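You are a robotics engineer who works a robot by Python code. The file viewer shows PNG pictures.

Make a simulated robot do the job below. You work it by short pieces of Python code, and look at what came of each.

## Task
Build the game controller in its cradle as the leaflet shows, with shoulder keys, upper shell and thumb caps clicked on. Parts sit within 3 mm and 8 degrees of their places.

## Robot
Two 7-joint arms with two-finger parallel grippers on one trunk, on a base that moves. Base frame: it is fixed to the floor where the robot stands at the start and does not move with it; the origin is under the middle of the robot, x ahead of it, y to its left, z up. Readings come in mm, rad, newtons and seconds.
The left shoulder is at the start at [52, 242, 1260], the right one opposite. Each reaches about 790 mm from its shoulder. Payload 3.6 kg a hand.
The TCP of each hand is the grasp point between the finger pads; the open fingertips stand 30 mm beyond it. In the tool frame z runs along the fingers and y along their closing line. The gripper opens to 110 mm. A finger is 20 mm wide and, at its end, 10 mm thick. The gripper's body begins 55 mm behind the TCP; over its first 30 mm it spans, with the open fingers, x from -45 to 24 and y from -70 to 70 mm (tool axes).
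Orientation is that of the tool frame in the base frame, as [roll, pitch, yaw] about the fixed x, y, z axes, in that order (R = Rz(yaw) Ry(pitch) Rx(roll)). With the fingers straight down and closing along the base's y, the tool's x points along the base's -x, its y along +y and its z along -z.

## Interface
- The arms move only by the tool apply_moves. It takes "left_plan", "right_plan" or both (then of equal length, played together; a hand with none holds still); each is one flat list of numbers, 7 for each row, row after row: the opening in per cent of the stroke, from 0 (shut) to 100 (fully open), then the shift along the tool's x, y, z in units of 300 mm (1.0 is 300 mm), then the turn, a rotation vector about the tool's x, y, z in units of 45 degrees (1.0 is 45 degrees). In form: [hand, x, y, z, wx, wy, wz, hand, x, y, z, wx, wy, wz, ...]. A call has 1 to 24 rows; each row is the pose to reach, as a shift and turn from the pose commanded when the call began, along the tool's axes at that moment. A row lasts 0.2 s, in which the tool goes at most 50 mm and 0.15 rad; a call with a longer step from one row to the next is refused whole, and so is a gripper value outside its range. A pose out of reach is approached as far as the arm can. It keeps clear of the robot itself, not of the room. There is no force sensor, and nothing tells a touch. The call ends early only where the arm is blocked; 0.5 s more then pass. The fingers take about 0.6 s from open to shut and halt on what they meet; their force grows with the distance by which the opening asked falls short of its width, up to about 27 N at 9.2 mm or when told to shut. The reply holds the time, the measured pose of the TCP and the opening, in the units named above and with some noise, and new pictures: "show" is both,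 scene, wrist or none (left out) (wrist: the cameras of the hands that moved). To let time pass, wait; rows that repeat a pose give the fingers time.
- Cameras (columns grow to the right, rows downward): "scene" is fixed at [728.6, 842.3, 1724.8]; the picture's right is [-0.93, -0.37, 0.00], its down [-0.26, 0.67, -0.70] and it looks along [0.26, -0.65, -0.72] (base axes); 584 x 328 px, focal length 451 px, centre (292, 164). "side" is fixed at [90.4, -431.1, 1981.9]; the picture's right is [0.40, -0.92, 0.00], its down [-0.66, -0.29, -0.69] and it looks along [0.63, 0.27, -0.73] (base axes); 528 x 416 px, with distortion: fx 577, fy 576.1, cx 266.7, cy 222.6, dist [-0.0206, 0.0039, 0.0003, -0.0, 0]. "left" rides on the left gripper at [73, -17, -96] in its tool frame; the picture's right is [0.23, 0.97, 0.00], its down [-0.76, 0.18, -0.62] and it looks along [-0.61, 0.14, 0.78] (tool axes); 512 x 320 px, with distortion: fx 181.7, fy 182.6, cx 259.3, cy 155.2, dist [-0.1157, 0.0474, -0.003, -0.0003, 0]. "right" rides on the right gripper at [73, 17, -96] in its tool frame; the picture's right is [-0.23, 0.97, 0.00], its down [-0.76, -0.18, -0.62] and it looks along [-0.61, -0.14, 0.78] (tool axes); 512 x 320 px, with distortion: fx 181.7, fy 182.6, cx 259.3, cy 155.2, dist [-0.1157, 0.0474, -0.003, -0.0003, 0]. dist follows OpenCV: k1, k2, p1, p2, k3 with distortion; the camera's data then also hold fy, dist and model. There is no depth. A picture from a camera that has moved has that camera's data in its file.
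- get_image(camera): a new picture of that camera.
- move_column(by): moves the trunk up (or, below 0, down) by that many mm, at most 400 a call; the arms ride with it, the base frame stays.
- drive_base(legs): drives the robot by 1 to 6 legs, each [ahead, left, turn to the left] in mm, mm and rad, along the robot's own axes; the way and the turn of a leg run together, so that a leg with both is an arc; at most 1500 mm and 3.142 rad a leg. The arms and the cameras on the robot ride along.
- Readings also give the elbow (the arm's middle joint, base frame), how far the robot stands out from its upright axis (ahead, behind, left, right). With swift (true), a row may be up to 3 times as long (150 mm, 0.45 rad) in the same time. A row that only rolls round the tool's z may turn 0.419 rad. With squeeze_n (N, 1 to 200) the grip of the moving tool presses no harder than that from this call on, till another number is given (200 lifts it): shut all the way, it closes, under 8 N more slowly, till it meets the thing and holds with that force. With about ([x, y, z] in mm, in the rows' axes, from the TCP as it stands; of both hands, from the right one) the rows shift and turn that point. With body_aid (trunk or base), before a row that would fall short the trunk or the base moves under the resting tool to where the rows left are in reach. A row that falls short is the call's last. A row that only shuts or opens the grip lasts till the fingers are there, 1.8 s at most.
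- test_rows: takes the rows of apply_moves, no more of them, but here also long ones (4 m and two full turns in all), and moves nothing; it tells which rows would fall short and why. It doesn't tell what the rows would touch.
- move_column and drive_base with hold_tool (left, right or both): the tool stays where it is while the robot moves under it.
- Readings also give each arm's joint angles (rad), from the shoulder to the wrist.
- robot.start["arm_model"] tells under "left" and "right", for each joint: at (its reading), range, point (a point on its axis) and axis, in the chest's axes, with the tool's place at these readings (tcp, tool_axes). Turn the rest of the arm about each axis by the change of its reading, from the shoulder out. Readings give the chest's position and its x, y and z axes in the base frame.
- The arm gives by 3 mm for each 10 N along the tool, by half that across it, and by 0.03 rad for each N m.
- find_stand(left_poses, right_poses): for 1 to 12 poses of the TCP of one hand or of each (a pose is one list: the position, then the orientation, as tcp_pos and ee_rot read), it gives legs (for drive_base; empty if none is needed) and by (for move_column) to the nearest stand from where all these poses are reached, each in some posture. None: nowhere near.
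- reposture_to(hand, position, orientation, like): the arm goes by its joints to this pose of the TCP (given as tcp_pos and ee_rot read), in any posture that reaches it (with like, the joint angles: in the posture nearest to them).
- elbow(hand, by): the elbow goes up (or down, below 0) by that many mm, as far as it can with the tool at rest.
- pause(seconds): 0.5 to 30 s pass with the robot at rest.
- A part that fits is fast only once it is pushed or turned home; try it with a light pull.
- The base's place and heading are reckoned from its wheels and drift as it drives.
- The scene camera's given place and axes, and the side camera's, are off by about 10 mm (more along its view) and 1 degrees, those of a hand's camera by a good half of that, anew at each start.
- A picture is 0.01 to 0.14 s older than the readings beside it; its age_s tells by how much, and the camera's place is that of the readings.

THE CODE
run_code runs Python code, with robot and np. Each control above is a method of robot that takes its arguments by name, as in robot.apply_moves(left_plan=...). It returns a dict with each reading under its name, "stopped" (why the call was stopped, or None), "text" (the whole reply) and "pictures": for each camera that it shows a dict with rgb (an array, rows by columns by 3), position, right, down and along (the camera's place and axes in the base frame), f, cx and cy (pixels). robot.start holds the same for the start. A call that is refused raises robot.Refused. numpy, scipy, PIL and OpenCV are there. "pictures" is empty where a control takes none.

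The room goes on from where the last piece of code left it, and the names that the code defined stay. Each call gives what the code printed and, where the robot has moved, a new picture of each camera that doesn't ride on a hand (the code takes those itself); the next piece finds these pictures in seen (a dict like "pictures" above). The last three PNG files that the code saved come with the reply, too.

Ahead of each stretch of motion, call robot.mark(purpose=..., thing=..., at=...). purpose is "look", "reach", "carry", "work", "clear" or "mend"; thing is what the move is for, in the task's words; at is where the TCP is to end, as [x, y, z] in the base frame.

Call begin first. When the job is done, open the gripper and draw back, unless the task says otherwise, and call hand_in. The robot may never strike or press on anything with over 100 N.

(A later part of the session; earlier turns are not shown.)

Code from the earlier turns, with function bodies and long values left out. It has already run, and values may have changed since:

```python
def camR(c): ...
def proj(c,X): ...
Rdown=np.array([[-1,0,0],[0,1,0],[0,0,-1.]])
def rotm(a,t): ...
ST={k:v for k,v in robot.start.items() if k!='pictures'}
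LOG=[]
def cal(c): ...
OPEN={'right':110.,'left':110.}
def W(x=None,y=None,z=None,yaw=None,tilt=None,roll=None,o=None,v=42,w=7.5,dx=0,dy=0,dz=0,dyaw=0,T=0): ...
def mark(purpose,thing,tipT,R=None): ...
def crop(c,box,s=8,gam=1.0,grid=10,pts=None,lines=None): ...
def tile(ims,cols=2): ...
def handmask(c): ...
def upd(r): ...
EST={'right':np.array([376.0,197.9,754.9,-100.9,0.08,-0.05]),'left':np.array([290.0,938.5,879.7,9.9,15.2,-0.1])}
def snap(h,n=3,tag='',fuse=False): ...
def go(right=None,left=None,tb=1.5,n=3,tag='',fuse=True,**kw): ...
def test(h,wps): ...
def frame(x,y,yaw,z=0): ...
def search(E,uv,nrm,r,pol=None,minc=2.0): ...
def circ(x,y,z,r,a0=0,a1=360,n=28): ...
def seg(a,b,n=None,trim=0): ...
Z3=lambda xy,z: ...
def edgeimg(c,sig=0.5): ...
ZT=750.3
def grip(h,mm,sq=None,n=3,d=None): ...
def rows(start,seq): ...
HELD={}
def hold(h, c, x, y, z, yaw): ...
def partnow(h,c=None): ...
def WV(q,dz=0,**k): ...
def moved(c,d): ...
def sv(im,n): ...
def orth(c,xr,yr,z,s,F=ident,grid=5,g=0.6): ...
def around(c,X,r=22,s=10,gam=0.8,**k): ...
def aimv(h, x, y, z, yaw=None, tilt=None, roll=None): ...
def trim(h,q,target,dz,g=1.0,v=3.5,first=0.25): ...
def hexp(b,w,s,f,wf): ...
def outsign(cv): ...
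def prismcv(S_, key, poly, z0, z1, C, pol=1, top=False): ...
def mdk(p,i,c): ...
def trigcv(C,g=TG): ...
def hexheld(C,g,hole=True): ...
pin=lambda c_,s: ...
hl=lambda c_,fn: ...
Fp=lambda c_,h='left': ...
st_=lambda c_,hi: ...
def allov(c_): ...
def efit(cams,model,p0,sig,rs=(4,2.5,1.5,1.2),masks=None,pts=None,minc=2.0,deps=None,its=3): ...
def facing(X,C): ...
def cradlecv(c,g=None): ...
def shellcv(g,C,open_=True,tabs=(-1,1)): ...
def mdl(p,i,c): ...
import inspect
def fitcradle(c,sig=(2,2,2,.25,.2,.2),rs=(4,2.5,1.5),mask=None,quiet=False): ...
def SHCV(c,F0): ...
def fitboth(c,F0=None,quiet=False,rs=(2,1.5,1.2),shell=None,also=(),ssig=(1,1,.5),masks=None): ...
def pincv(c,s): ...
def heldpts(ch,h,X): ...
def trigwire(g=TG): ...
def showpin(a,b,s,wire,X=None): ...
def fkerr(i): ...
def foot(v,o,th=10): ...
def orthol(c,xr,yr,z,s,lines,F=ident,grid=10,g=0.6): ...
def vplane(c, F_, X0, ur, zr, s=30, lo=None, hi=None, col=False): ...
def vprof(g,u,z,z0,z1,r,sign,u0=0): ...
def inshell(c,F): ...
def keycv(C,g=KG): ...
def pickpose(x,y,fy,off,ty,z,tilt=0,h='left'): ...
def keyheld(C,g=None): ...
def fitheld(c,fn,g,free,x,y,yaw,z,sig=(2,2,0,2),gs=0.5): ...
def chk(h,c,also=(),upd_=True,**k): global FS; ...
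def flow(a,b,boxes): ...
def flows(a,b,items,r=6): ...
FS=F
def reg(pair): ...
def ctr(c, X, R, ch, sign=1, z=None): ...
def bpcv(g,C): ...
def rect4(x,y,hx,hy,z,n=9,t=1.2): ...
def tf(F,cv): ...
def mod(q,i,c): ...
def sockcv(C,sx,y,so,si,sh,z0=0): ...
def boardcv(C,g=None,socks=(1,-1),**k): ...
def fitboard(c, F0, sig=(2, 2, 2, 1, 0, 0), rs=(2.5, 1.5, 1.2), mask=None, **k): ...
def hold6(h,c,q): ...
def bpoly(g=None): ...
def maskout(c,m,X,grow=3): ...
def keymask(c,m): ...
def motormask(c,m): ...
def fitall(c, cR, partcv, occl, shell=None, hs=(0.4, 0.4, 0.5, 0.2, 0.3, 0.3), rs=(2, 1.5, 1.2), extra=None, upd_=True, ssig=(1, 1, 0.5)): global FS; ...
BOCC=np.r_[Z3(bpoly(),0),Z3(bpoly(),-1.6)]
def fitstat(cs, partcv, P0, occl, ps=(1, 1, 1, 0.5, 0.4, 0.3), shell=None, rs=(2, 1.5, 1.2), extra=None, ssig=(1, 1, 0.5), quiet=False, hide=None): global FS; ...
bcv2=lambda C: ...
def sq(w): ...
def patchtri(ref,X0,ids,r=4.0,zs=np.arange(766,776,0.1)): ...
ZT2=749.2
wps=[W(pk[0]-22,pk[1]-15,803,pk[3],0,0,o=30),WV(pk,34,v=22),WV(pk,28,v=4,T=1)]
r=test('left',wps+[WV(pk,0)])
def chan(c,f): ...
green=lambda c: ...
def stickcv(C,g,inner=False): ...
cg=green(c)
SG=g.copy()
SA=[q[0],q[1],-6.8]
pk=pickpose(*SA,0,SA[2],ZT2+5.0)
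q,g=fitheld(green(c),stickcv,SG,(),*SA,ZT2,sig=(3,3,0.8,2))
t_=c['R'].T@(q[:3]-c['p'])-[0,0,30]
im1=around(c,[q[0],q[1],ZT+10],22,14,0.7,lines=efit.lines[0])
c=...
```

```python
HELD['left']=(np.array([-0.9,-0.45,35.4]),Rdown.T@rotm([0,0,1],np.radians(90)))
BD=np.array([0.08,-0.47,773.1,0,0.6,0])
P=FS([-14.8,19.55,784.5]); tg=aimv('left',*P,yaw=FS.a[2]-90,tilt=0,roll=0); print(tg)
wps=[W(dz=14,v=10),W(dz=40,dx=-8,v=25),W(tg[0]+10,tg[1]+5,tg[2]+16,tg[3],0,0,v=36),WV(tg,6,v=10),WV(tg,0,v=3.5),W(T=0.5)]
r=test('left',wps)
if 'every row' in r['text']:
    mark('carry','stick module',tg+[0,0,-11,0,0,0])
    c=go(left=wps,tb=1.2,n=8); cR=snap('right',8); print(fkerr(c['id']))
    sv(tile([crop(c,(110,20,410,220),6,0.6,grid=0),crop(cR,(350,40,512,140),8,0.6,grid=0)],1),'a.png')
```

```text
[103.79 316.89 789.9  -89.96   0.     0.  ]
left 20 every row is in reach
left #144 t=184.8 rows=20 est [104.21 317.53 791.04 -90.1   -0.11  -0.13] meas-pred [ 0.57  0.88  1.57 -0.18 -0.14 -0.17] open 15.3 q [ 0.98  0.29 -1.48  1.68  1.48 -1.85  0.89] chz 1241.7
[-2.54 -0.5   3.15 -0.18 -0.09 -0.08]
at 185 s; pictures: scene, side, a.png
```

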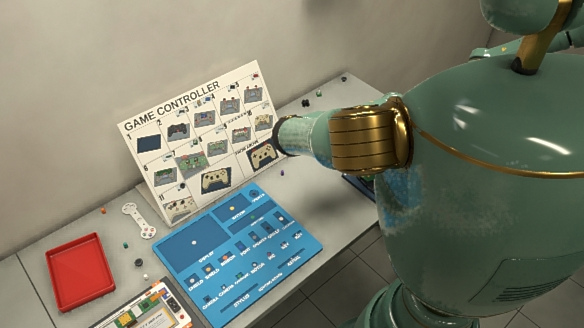

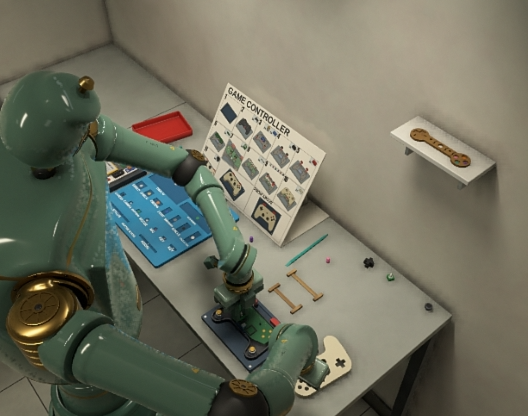

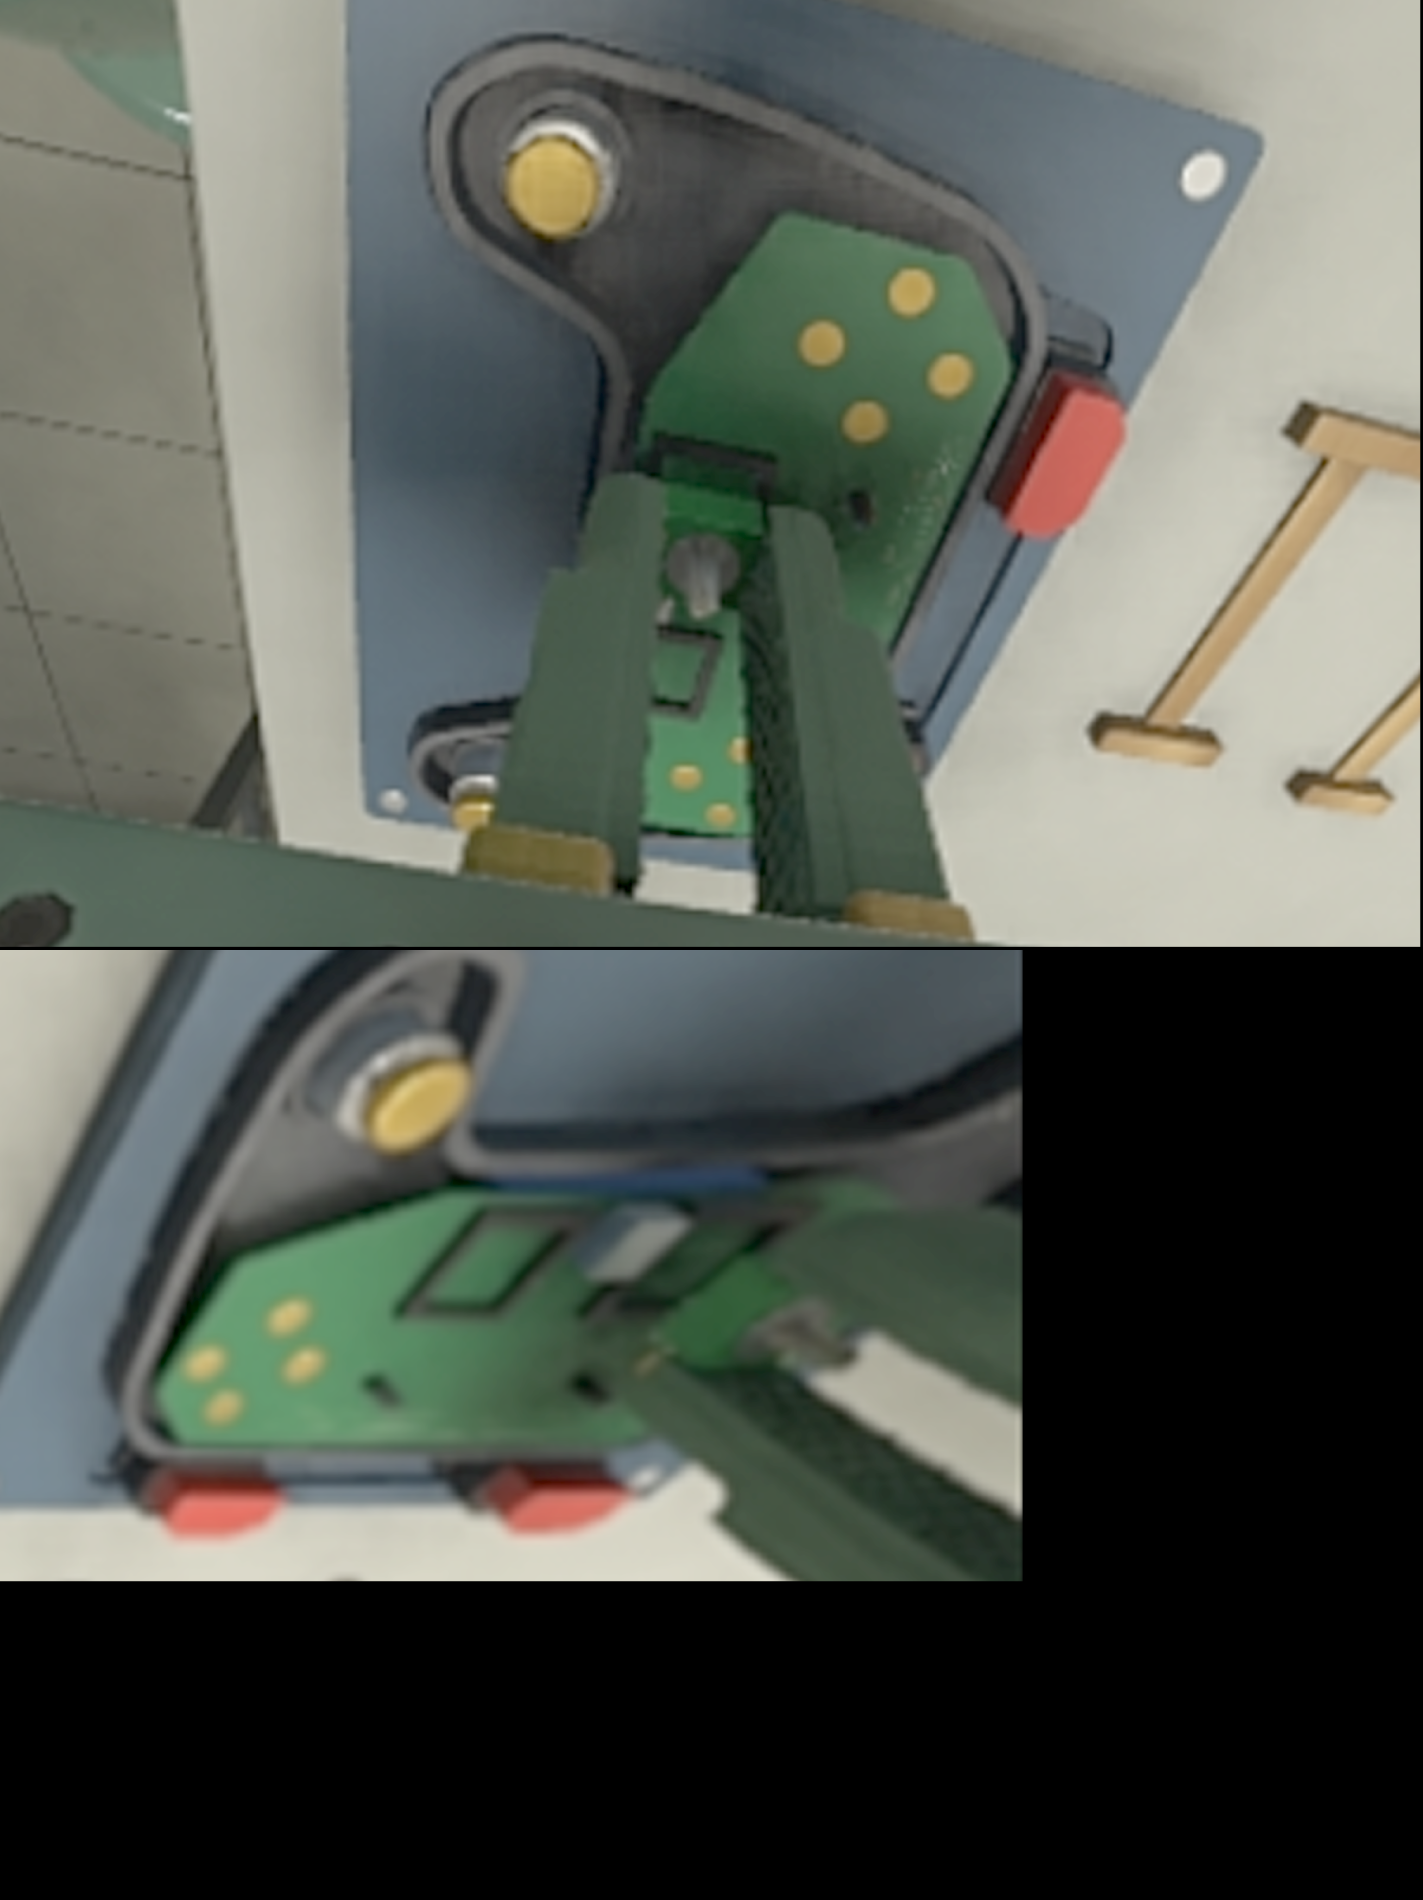

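```python
def cubewire(w=7.9,h=10.1):
    P=np.r_[sq(w),sq(w)[:1]]; return [Z3(P,0),Z3(P,h),circ(0,0,h,6.1),np.array([[0,0,h],[0,0,24.]])]
def stickchk(c,cR,occ=None,show=True,ps=(.3,.3,.2,.15,.3,.15),hide2=None):
    global BD
    h=c['hand']; e=fkerr(c['id']); c0=moved(c,[0,0,e[2]-FKZ[h]]) if e[2]-FKZ[h]>2.5 else c
    X=heldpts(c0,h,np.r_[Z3(sq(8),0),Z3(sq(8),10),[[0,0,25]]] if occ is None else occ)
    cs=[c0]+([cR] if cR is not None else [])
    hd=lambda x,m:maskout(x,m if hide2 is None else hide2(x,m),X,2)
    bd=fitstat(cs,bcv2,BD,BOCC,ps=ps,hide=hd); a=fitstat.cams[0]
    p_,e_=partnow(h,a); q=frame(bd[0],bd[1],bd[3]).inv(FS.inv(p_)); print('   part on board',q,'ypr',e_-[FS.a[2]+bd[3],0,0],'fk',e[:3]); stickchk.bd=bd
    return fitstat.cams,q
FKZ={'left':2.6,'right':1.9}
(a,b),q=stickchk(c,cR)
ims=[]
for x in(a,b):
    Ls=[proj(x,heldpts(a,'left',w)) for w in cubewire()]; X=heldpts(a,'left',[0,0,6]); r=24 if x is a else 20
    ims+=[around(x,X,r,16,0.6,lines=Ls),around(x,X,r,16,0.6)]
sv(tile(ims),'a.png')
```

```text
err [-0.26 -0.75 -1.08  0.12 -0.   -0.22] shell [10.5   0.38] -0.48 part in shell [  0.07  -0.2  773.02   0.01   0.58   0.1 ] n=924 med=0.16px
   part on board [-14.68  19.8  784.56] ypr [0.06 0.35 0.11] fk [-2.54 -0.5   3.15]
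at 185 s; pictures: a.png
```

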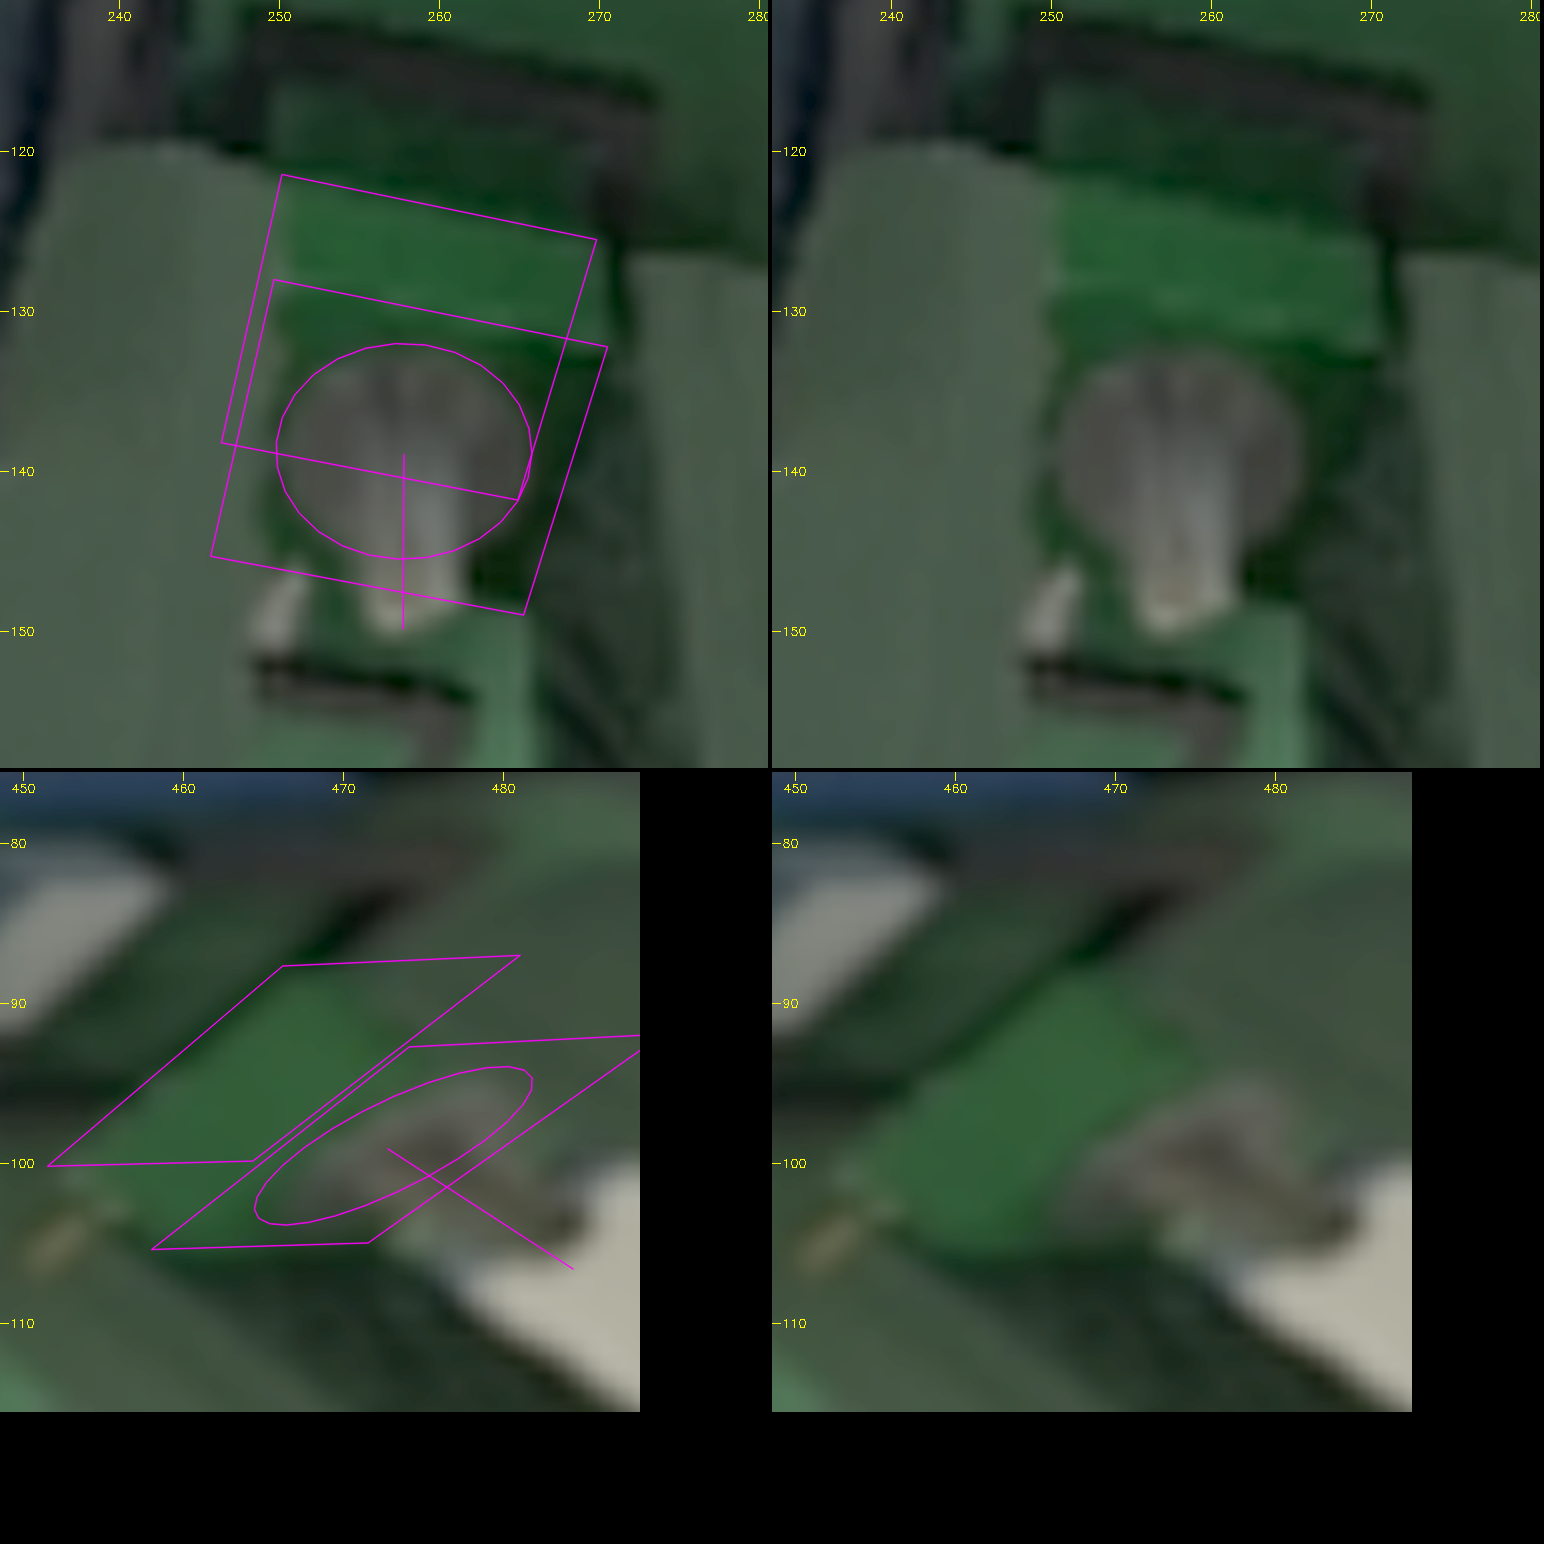

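```python
HELD['left']=(np.array([-0.49,-0.33,34.65]),HELD['left'][1]); q=q+[0.12,0.41,0.75]
c=trim('left',q,(-14.85,20.0),-7.3,g=0.5,v=2.6); cR=snap('right',5)
(a,b),q=stickchk(c,cR)
```

```text
left #146 t=185.9 rows=5 est [104.07 317.43 783.74 -90.1   -0.11  -0.13] meas-pred [-0.14 -1.25 -0.87 -0.05 -0.09 -0.04] open 15.3 q [ 0.96  0.28 -1.48  1.66  1.46 -1.83  0.87] chz 1241.7
err [-0.71 -1.64 -2.    0.09 -0.04 -0.04] shell [10.4   0.42] -0.47 part in shell [  0.07  -0.23 773.03   0.02   0.46   0.14] n=844 med=0.14px
   part on board [-15.04  19.2  777.09] ypr [0.03 0.17 0.14] fk [-2.58 -1.51  0.88]
at 186 s; pictures: scene, side
```

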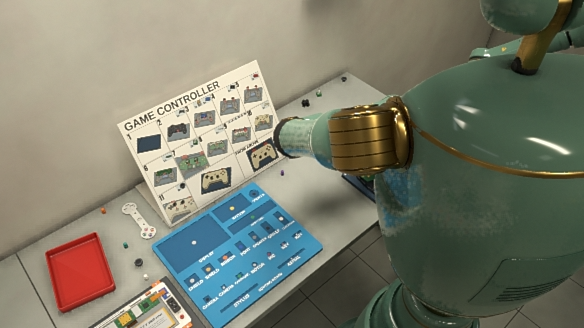

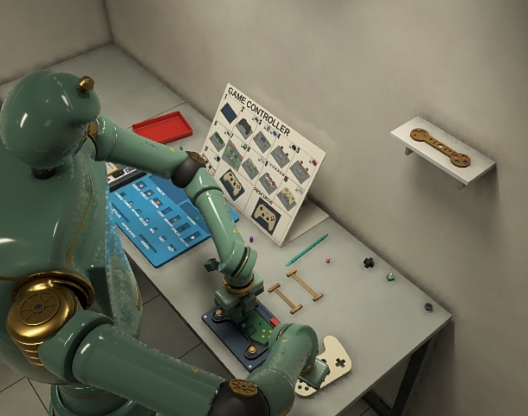

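```python
c=go(left=[W(dx=0.1,dy=0.65,T=1),W(T=1)],tb=0.5,fuse=False); cR=snap('right',5)
(a,b),q=stickchk(c,cR)
```

```text
left #148 t=186.6 rows=3 est [104.17 318.08 783.74 -90.1   -0.11  -0.13] meas-pred [-0.89 -2.17 -1.37 -0.05 -0.03 -0.01] open 15.3 q [ 0.96  0.28 -1.48  1.66  1.46 -1.83  0.87] chz 1241.7
err [-1.43 -1.93 -2.39  0.08  0.03  0.02] shell [10.43  0.45] -0.45 part in shell [  0.07  -0.24 773.     0.03   0.54   0.12] n=846 med=0.13px
   part on board [-15.66  19.56 776.7 ] ypr [-0.02  0.11  0.07] fk [-3.43 -2.25  0.75]
at 187 s; pictures: scene, side
```

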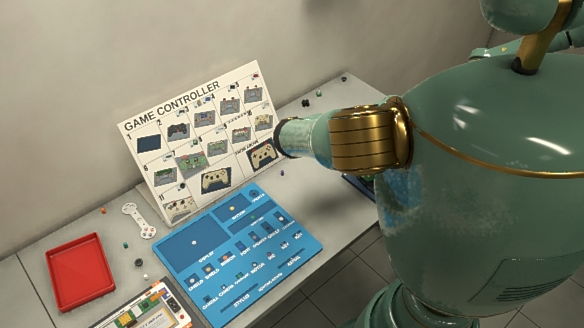

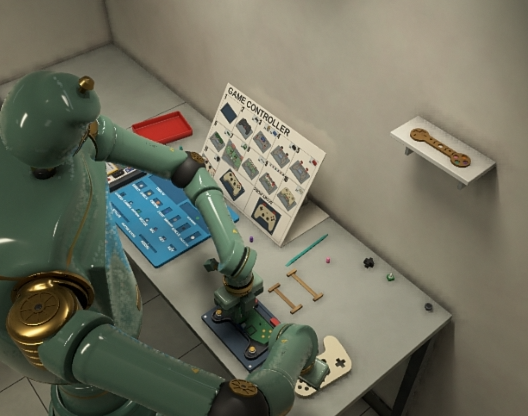

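```python
def enter(h,q,target,dz,T=2,up=0.2,hold_=0.5,g=1.0):
    e=rotm([0,0,1],np.radians(FS.a[2]))[:2,:2]@(np.array(target[:2])-q[:2])*g
    s=EST[h].copy(); v1=s+[e[0],e[1],up,0,0,0]; seq=[np.r_[v1,OPEN[h]]]+[np.r_[v1+[0,0,(dz-up)*(k+1)/T,0,0,0],OPEN[h]] for k in range(T)]
    r=upd(robot.apply_moves(**{h+'_plan':rows(s,seq)})); EST[h]=seq[-1][:6].copy(); c=snap(h,5)
    print('%s #%d t=%.1f'%(h,c['id'],ST['clock']),np.round(EST[h],2),'meas-pred',np.round(c['dev'],2),'open',ST[h+'_opening']); return c
c=enter('left',q,(-14.8,20.05),-3.8); cR=snap('right',5)
(a,b),q=stickchk(c,cR)
sv(tile([around(c,heldpts(a,'left',[0,0,6]),24,16,0.6),around(cR,heldpts(a,'left',[0,0,6]),24,16,0.6)]),'a.png') if False else sv(tile([around(a,heldpts(a,'left',[0,0,6]),24,16,0.6),around(b,heldpts(a,'left',[0,0,6]),24,16,0.6)]),'a.png')
```

```text
left #150 t=187.4 [105.03 318.57 779.94 -90.1   -0.11  -0.13] meas-pred [-1.58 -1.16  1.57 -0.07 -0.11  0.09] open 15.3
err [-1.51 -1.05  0.84  0.1  -0.06  0.03] shell [10.46  0.43] -0.47 part in shell [  0.01  -0.27 773.08   0.01   0.44   0.11] n=821 med=0.14px
   part on board [-14.88  20.96 776.13] ypr [0.04 0.1  0.17] fk [-3.68 -0.73  3.74]
at 187 s; pictures: scene, side, a.png
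```

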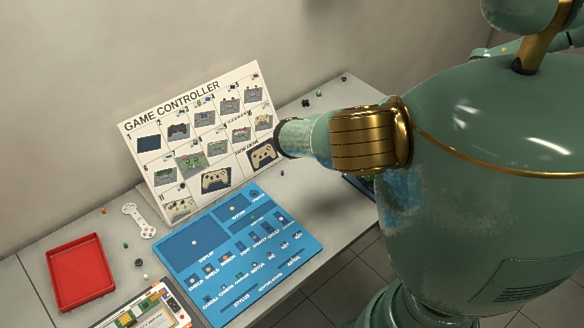

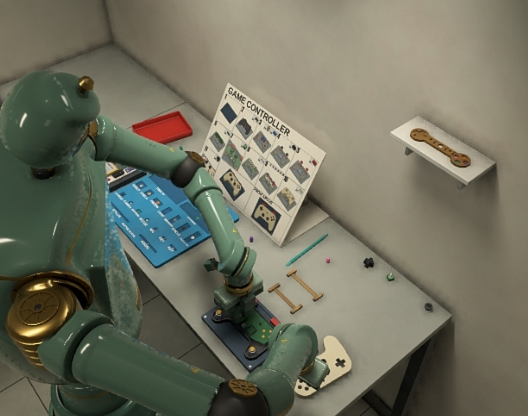

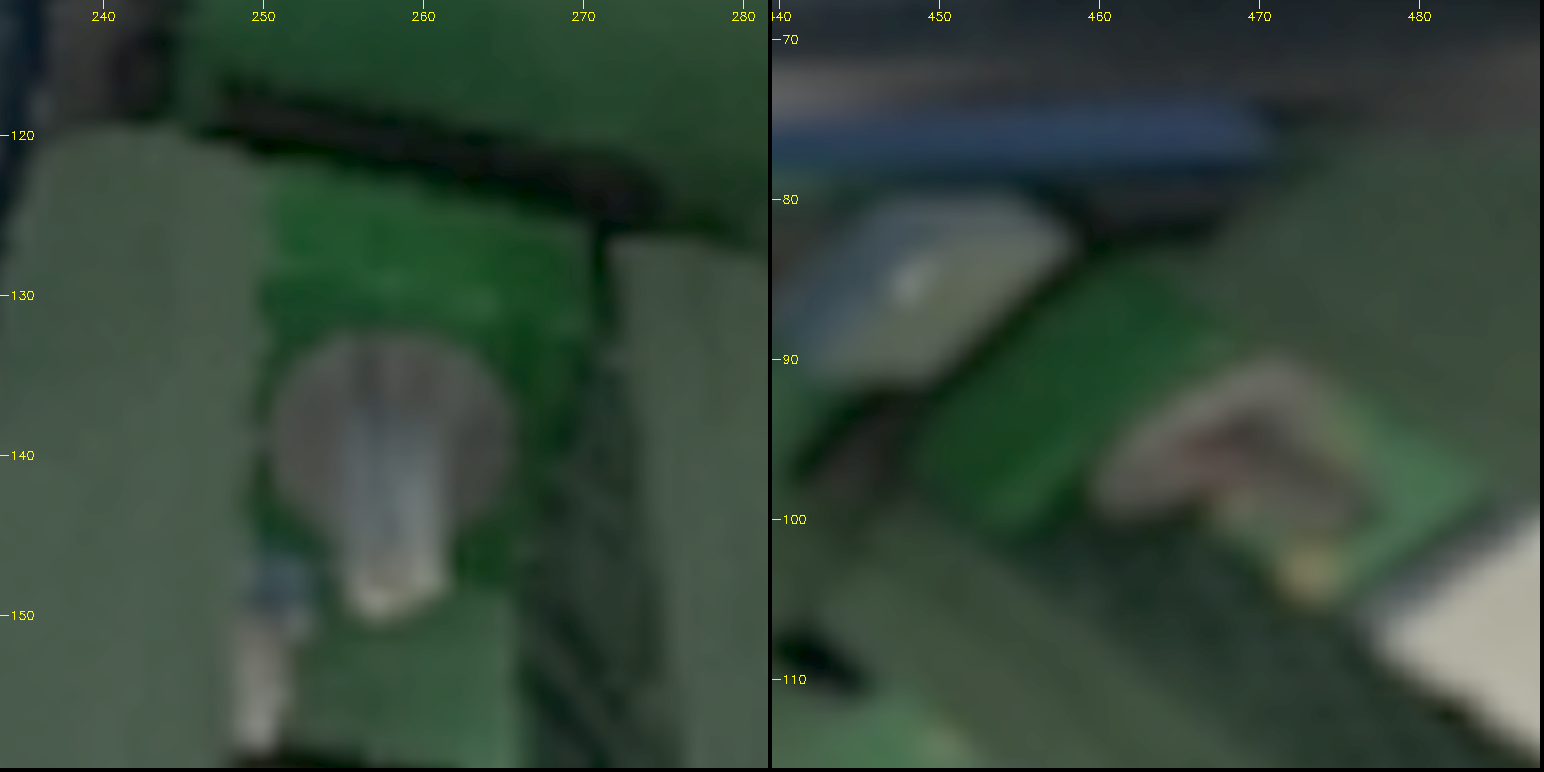

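```python
def seqmove(h,ds,n=5,**kw):
    s=EST[h].copy(); seq=[np.r_[s+np.r_[d[:3],np.zeros(3)],OPEN[h] if len(d)<4 else d[3]] for d in ds]
    r=upd(robot.apply_moves(**{h+'_plan':rows(s,seq)},**kw)); EST[h]=seq[-1][:6].copy(); OPEN[h]=seq[-1][6]; c=snap(h,n)
    print('%s #%d t=%.1f'%(h,c['id'],ST['clock']),np.round(EST[h],2),'meas-pred',np.round(c['dev'],2),'open',ST[h+'_opening']); return c
c=seqmove('left',[(0,0,3.0),(0,-0.8,4.2),(0,-0.8,3.0),(0,-0.8,1.2),(0,-0.8,-0.4)]); cR=snap('right',5)
(a,b),q=stickchk(c,cR)
sv(tile([around(a,heldpts(a,'left',[0,0,6]),24,16,0.6),around(b,heldpts(a,'left',[0,0,6]),24,16,0.6)]),'a.png')
```

```text
left #152 t=188.9 [105.03 317.77 779.54 -90.1   -0.11  -0.13] meas-pred [-0.62 -1.34  0.28 -0.01 -0.03 -0.04] open 15.3
err [-1.61 -1.   -1.24  0.1   0.01  0.02] shell [10.44  0.41] -0.48 part in shell [  0.04  -0.31 773.07   0.02   0.49   0.09] n=819 med=0.14px
   part on board [-14.98  20.26 773.65] ypr [0.04 0.1  0.1 ] fk [-4.01 -0.81  1.87]
at 189 s; pictures: scene, side, a.png
```

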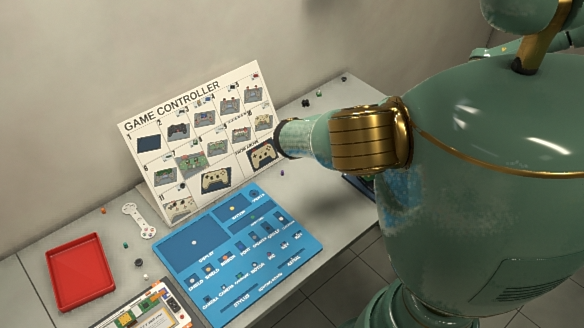

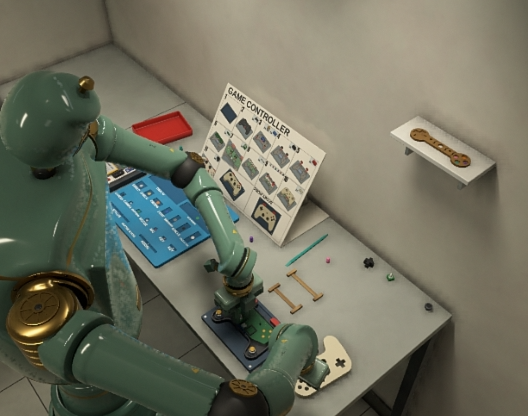

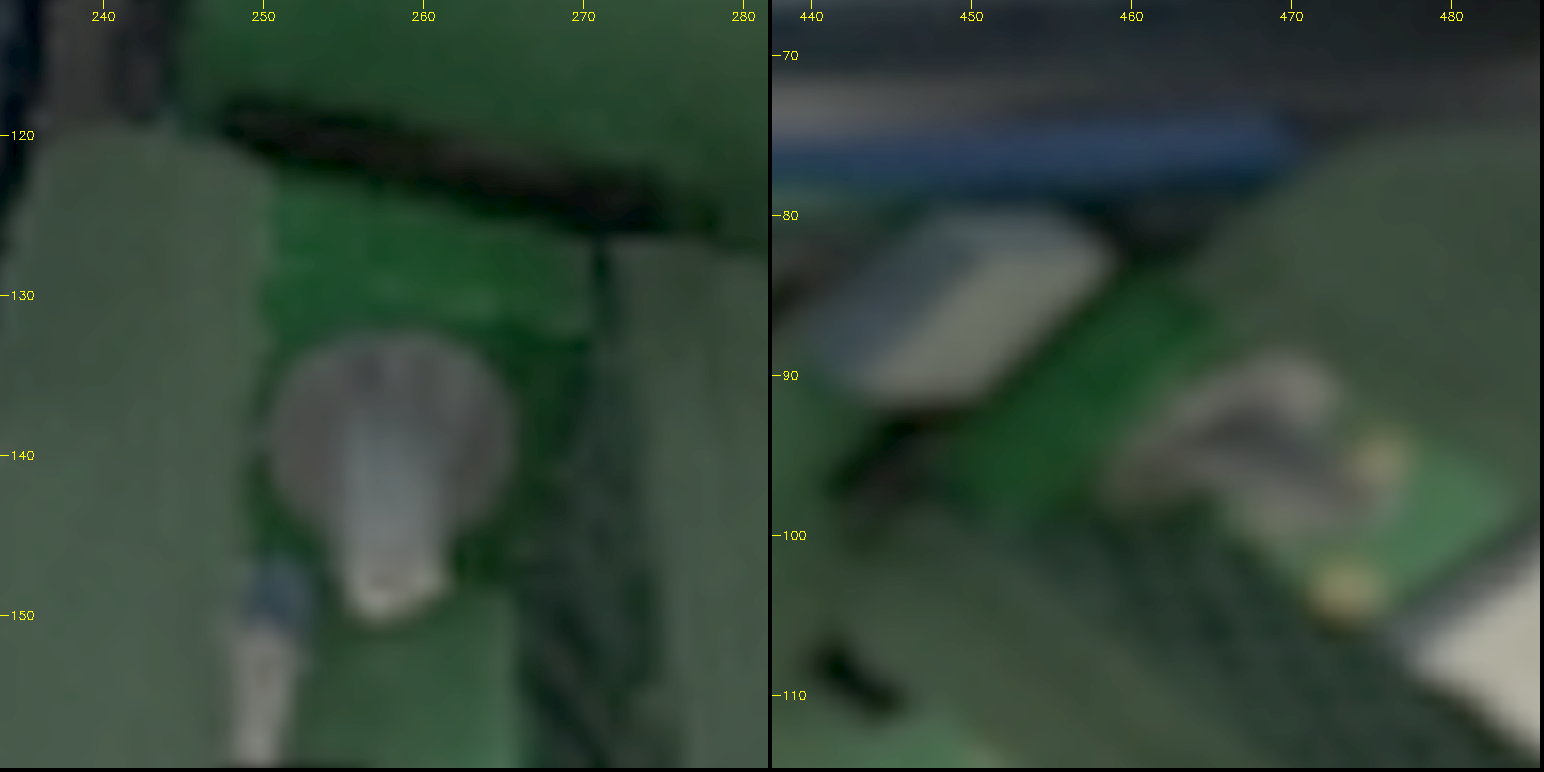

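```python
mark('clear','stick module',EST['left']+[15,25,62,0,0,0])
c=go(left=[W(dz=-1.0,T=1),W(T=0.5),W(o=25,T=2),W(dz=22,v=11),W(dx=15,dy=25,dz=41,v=25,o=30)],tb=0.8,fuse=False,n=8); cR=snap('right',8)
def stickocc(y): return np.r_[Z3(sq(8)+[-14.8,y],773),Z3(sq(8)+[-14.8,y],784),[[-14.8,y,798]]]
bd=fitstat([c,cR],bcv2,BD,BOCC,ps=(.3,.3,.2,.15,.3,.15),hide=lambda x,m:maskout(x,m,FS(stickocc(20)),2)); a,b=fitstat.cams; seatSA=(a,b)
ims=[]
for x in(a,b):
    Ls=[proj(x,FS(w+[-14.8,19.7,773.2])) for w in cubewire()]; X=FS([-14.8,20,780])
    ims+=[around(x,X,22,12,0.6,lines=Ls),around(x,X,22,12,0.6)]
sv(tile(ims),'a.png')
def bestviews(X,n=6,ids=None):
    out=[]
    for L in LOG:
        if 'par' not in L or (ids and L['id'] not in ids): continue
        x=cal(L); u=proj(x,X)[0]; v=(np.array(X)-x['position'])@camR(x)
        if v[2]>20 and np.hypot(v[0],v[1])<1.7*v[2] and 8<u[0]<503 and 8<u[1]<311 and handmask(x)[int(u[1]),int(u[0])]: out.append((v[2],L['id']))
    out.sort(); return [i for _,i in out[:n]],[round(d) for d,_ in out[:n]]
for nm,X in(('stickB',(495,178,755)),('dpad',(488,250,755)),('pink',(408,324,755)),('capA',(500,48,755)),('pad',(417,912,752))): print(nm,bestviews(X))
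```

```text
left #154 t=191.5 rows=9 est [120.03 342.77 841.54 -90.1   -0.11  -0.13] meas-pred [-0.47 -2.3   0.97 -0.13  0.36  0.02] open 30.5 q [ 1.07  0.4  -1.46  1.86  1.63 -1.93  0.97] chz 1241.7
err [-0.9  -1.43 -1.06  0.08  0.44  0.33] shell [10.32  0.53] -0.43 part in shell [  0.03  -0.37 773.    -0.03   0.49   0.1 ] n=1032 med=0.14px
stickB ([11, 12, 9, 7, 13, 43], [114, 115, 117, 184, 193, 197])
dpad ([43, 42, 152, 150, 146, 148], [169, 170, 256, 257, 259, 260])
pink ([43, 42, 40, 39, 18, 17], [90, 91, 131, 196, 197, 199])
capA ([43, 42, 40, 39, 84, 4], [243, 244, 283, 348, 364, 380])
pad ([54, 53, 52, 5, 89, 87], [106, 106, 141, 235, 397, 402])
at 192 s; pictures: scene, side, a.png
```

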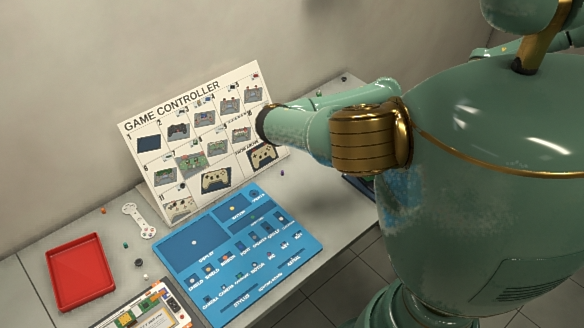

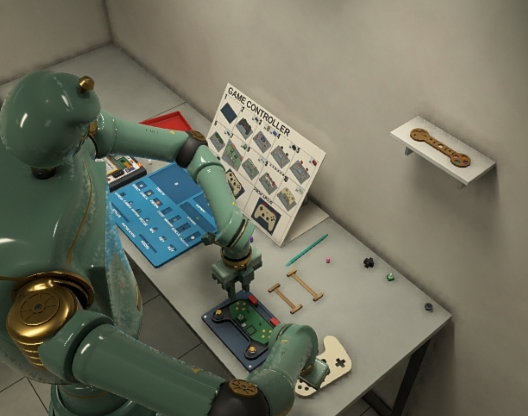

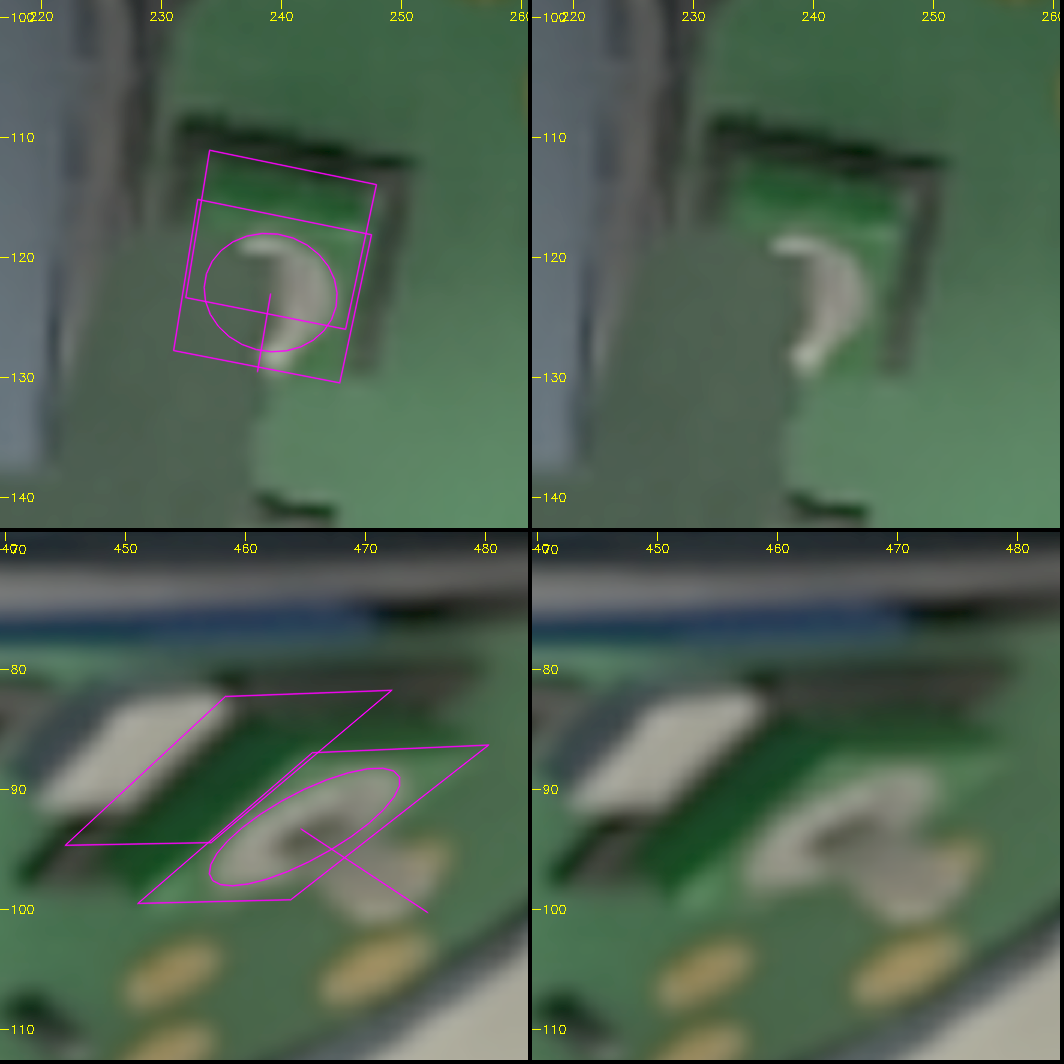

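```python
ims=[]
for X,ids in(((495,178,755),(11,9,43)),((488,250,755),(43,42,13)),((408,324,755),(43,40,18)),((500,48,755),(43,40,7))):
    for i in ids: ims.append(around(cal(LOG[i]),X,22,10,0.75))
sv(tile(ims,3),'a.png')
sv(tile([orth(cal(LOG[i]),(330,510),(850,990),750,5,grid=10) for i in(54,52)]),'b.png')
for i in (7,9,11,12,13,39,40,42,43,52,53,54): print(i,LOG[i]['hand'],np.round(LOG[i]['par'],1),LOG[i]['st']['chest position'][2],np.round(LOG[i]['st'][LOG[i]['hand']+'_joint angles'],2))
```

```text
7 right [ 367.4  197.5  848.4 -101.4    0.2    0. ] 1111.4 [ 1.89  0.99 -1.83  1.47 -2.01  1.67 -1.29]
9 right [ 373.4  198.2  758.4 -100.8    0.2   -0.1] 1111.4 [ 1.67  0.92 -1.81  1.34 -1.99  1.46 -1.25]
11 right [ 376.7  198.2  754.7 -101.     0.2   -0.2] 1111.4 [ 1.67  0.91 -1.81  1.32 -1.99  1.46 -1.25]
12 right [ 375.6  196.7  756.3 -101.    -0.    -0. ] 1111.4 [ 1.67  0.91 -1.8   1.33 -1.98  1.45 -1.26]
13 right [ 376.6  198.4  855.2 -100.9    0.    -0.1] 1208.7 [ 1.54  0.8  -1.75  1.11 -1.97  1.5  -1.37]
39 right [466.8 334.  903.4 -15.   10.2   0.2] 1212.5 [ 1.67  0.35 -1.94  0.75 -1.82  1.38 -2.74]
40 right [465.  334.8 803.1 -15.   10.2   0.3] 1113.6 [ 1.83  0.49 -1.98  1.08 -1.88  1.34 -2.53]
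42 right [483.1 335.4 761.6 -15.   10.2   0. ] 1113.6 [ 1.71  0.39 -1.96  0.85 -1.84  1.28 -2.62]
43 right [483.2 335.9 760.  -15.   10.2   0. ] 1113.6 [ 1.71  0.39 -1.96  0.84 -1.84  1.28 -2.62]
52 left [439.6 970.3 797.9   9.9  10.1   0. ] 1110.1 [ 0.82  1.62 -1.04  1.04  2.17 -1.22  0.39]
53 left [449.9 980.2 760.7  10.1   9.9  -0. ] 1110.1 [ 0.82  1.49 -1.02  0.83  2.16 -1.22  0.29]
54 left [449.9 979.9 760.   10.1   9.9  -0. ] 1110.2 [ 0.82  1.48 -1.02  0.83  2.15 -1.23  0.3 ]
at 192 s; pictures: a.png, b.png
```

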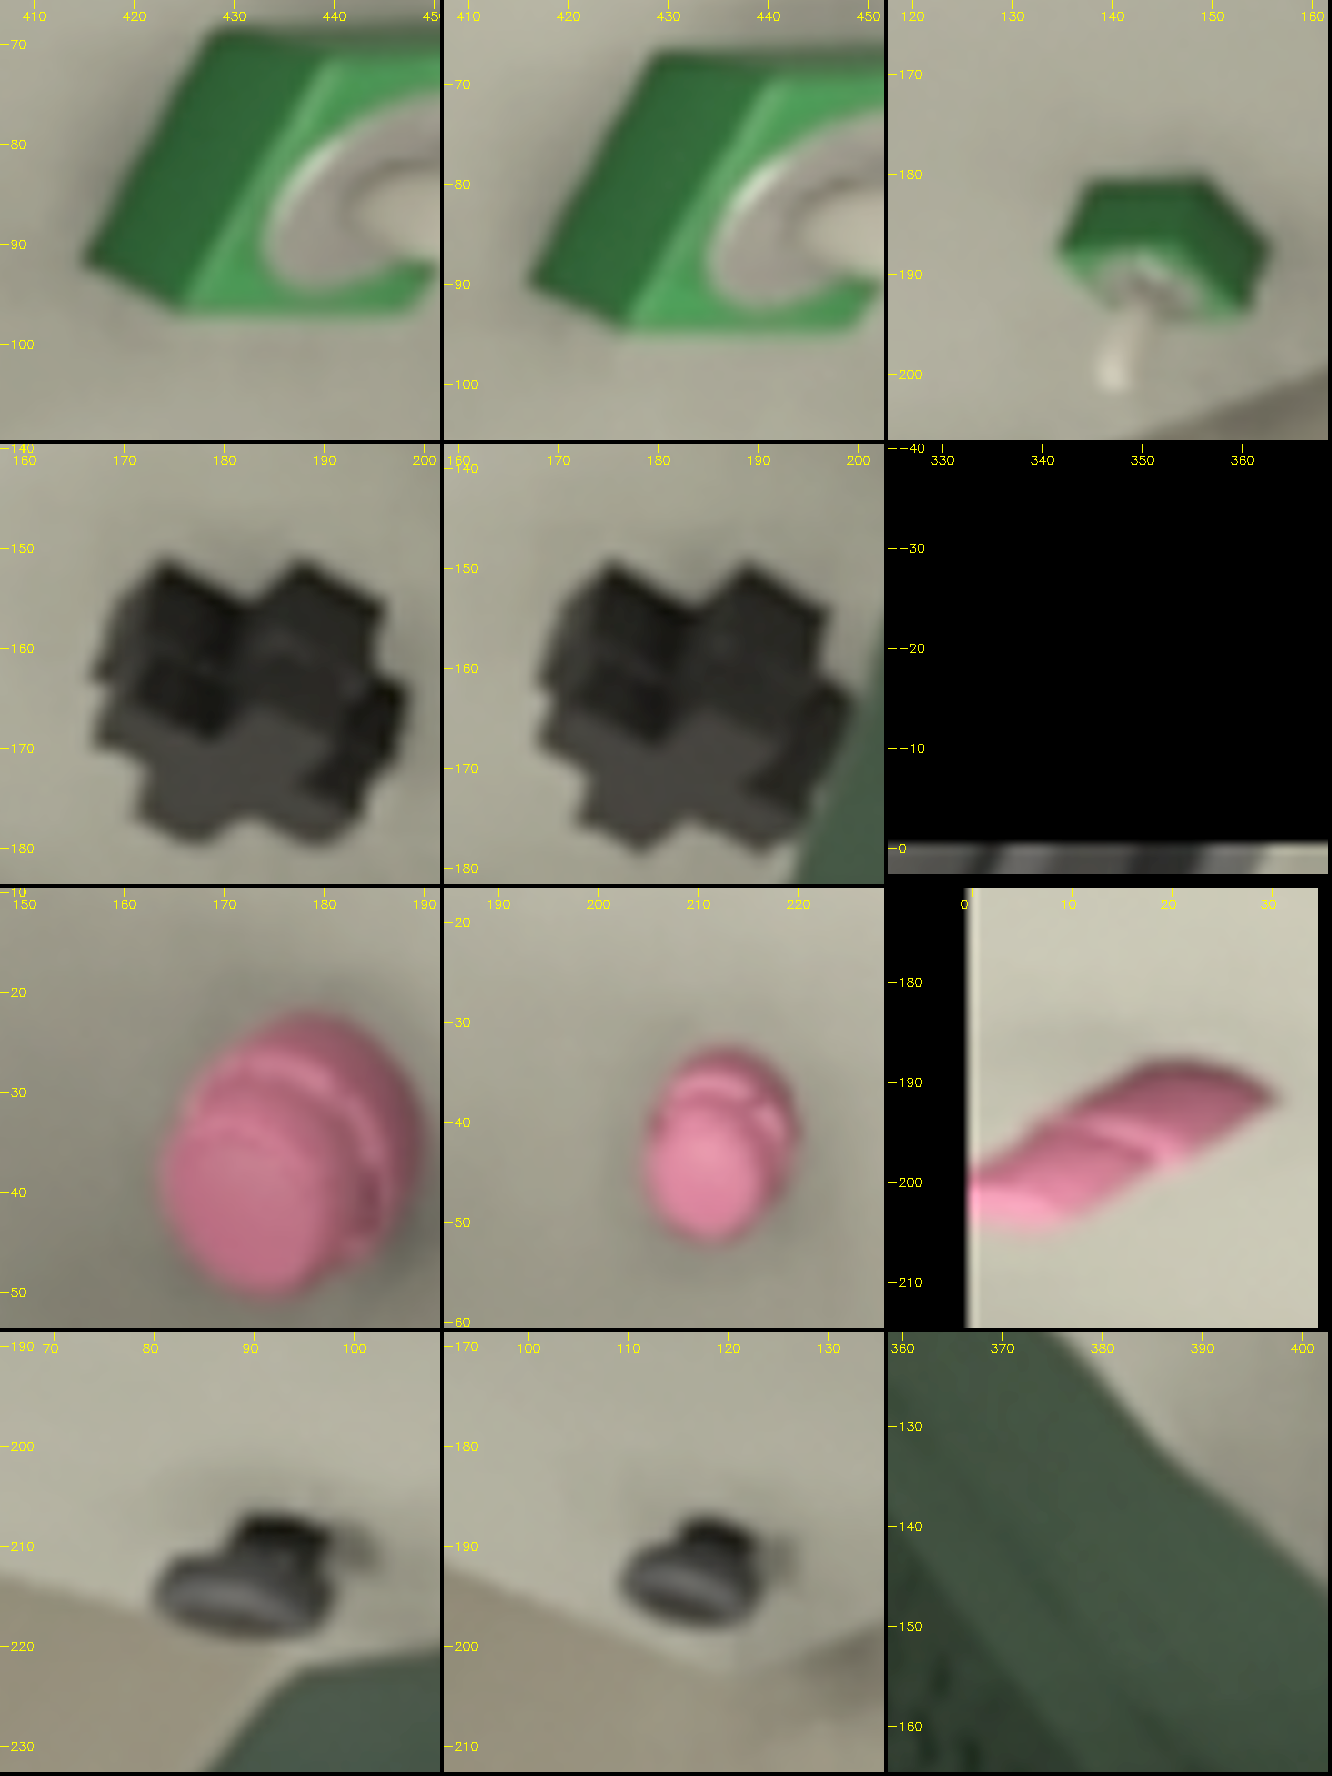

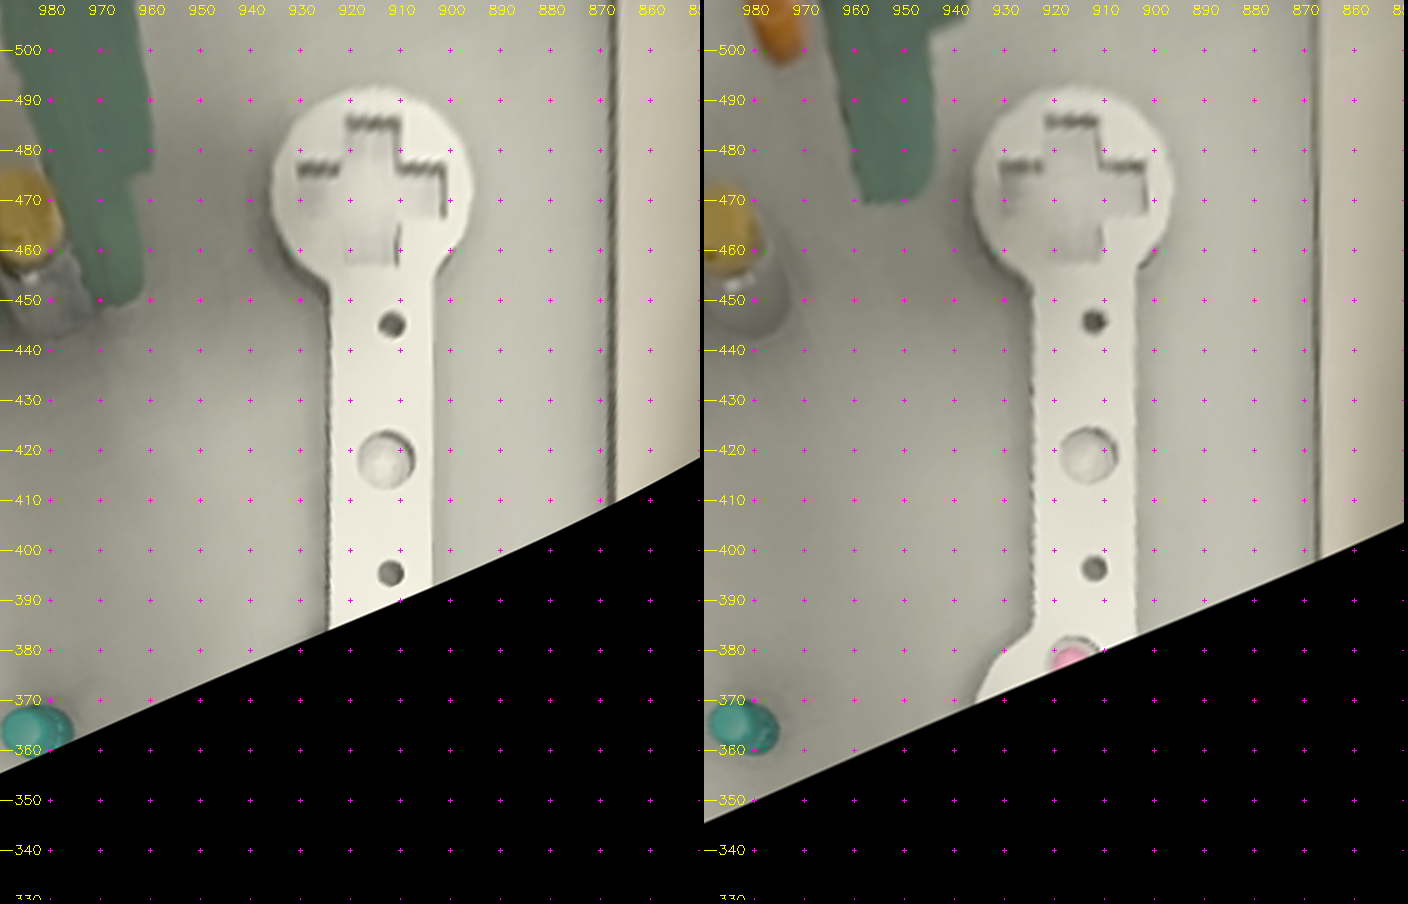

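```python
sv(tile([orth(cal(LOG[11]),(470,530),(150,210),759.3,12,grid=5),orth(cal(LOG[43]),(470,530),(150,210),759.3,12,grid=5),orth(cal(LOG[43]),(460,520),(220,280),763.5,12,grid=5),orth(cal(LOG[43]),(460,520),(220,280),749.3,12,grid=5)]),'a.png')
```

```text
at 192 s; pictures: a.png
```

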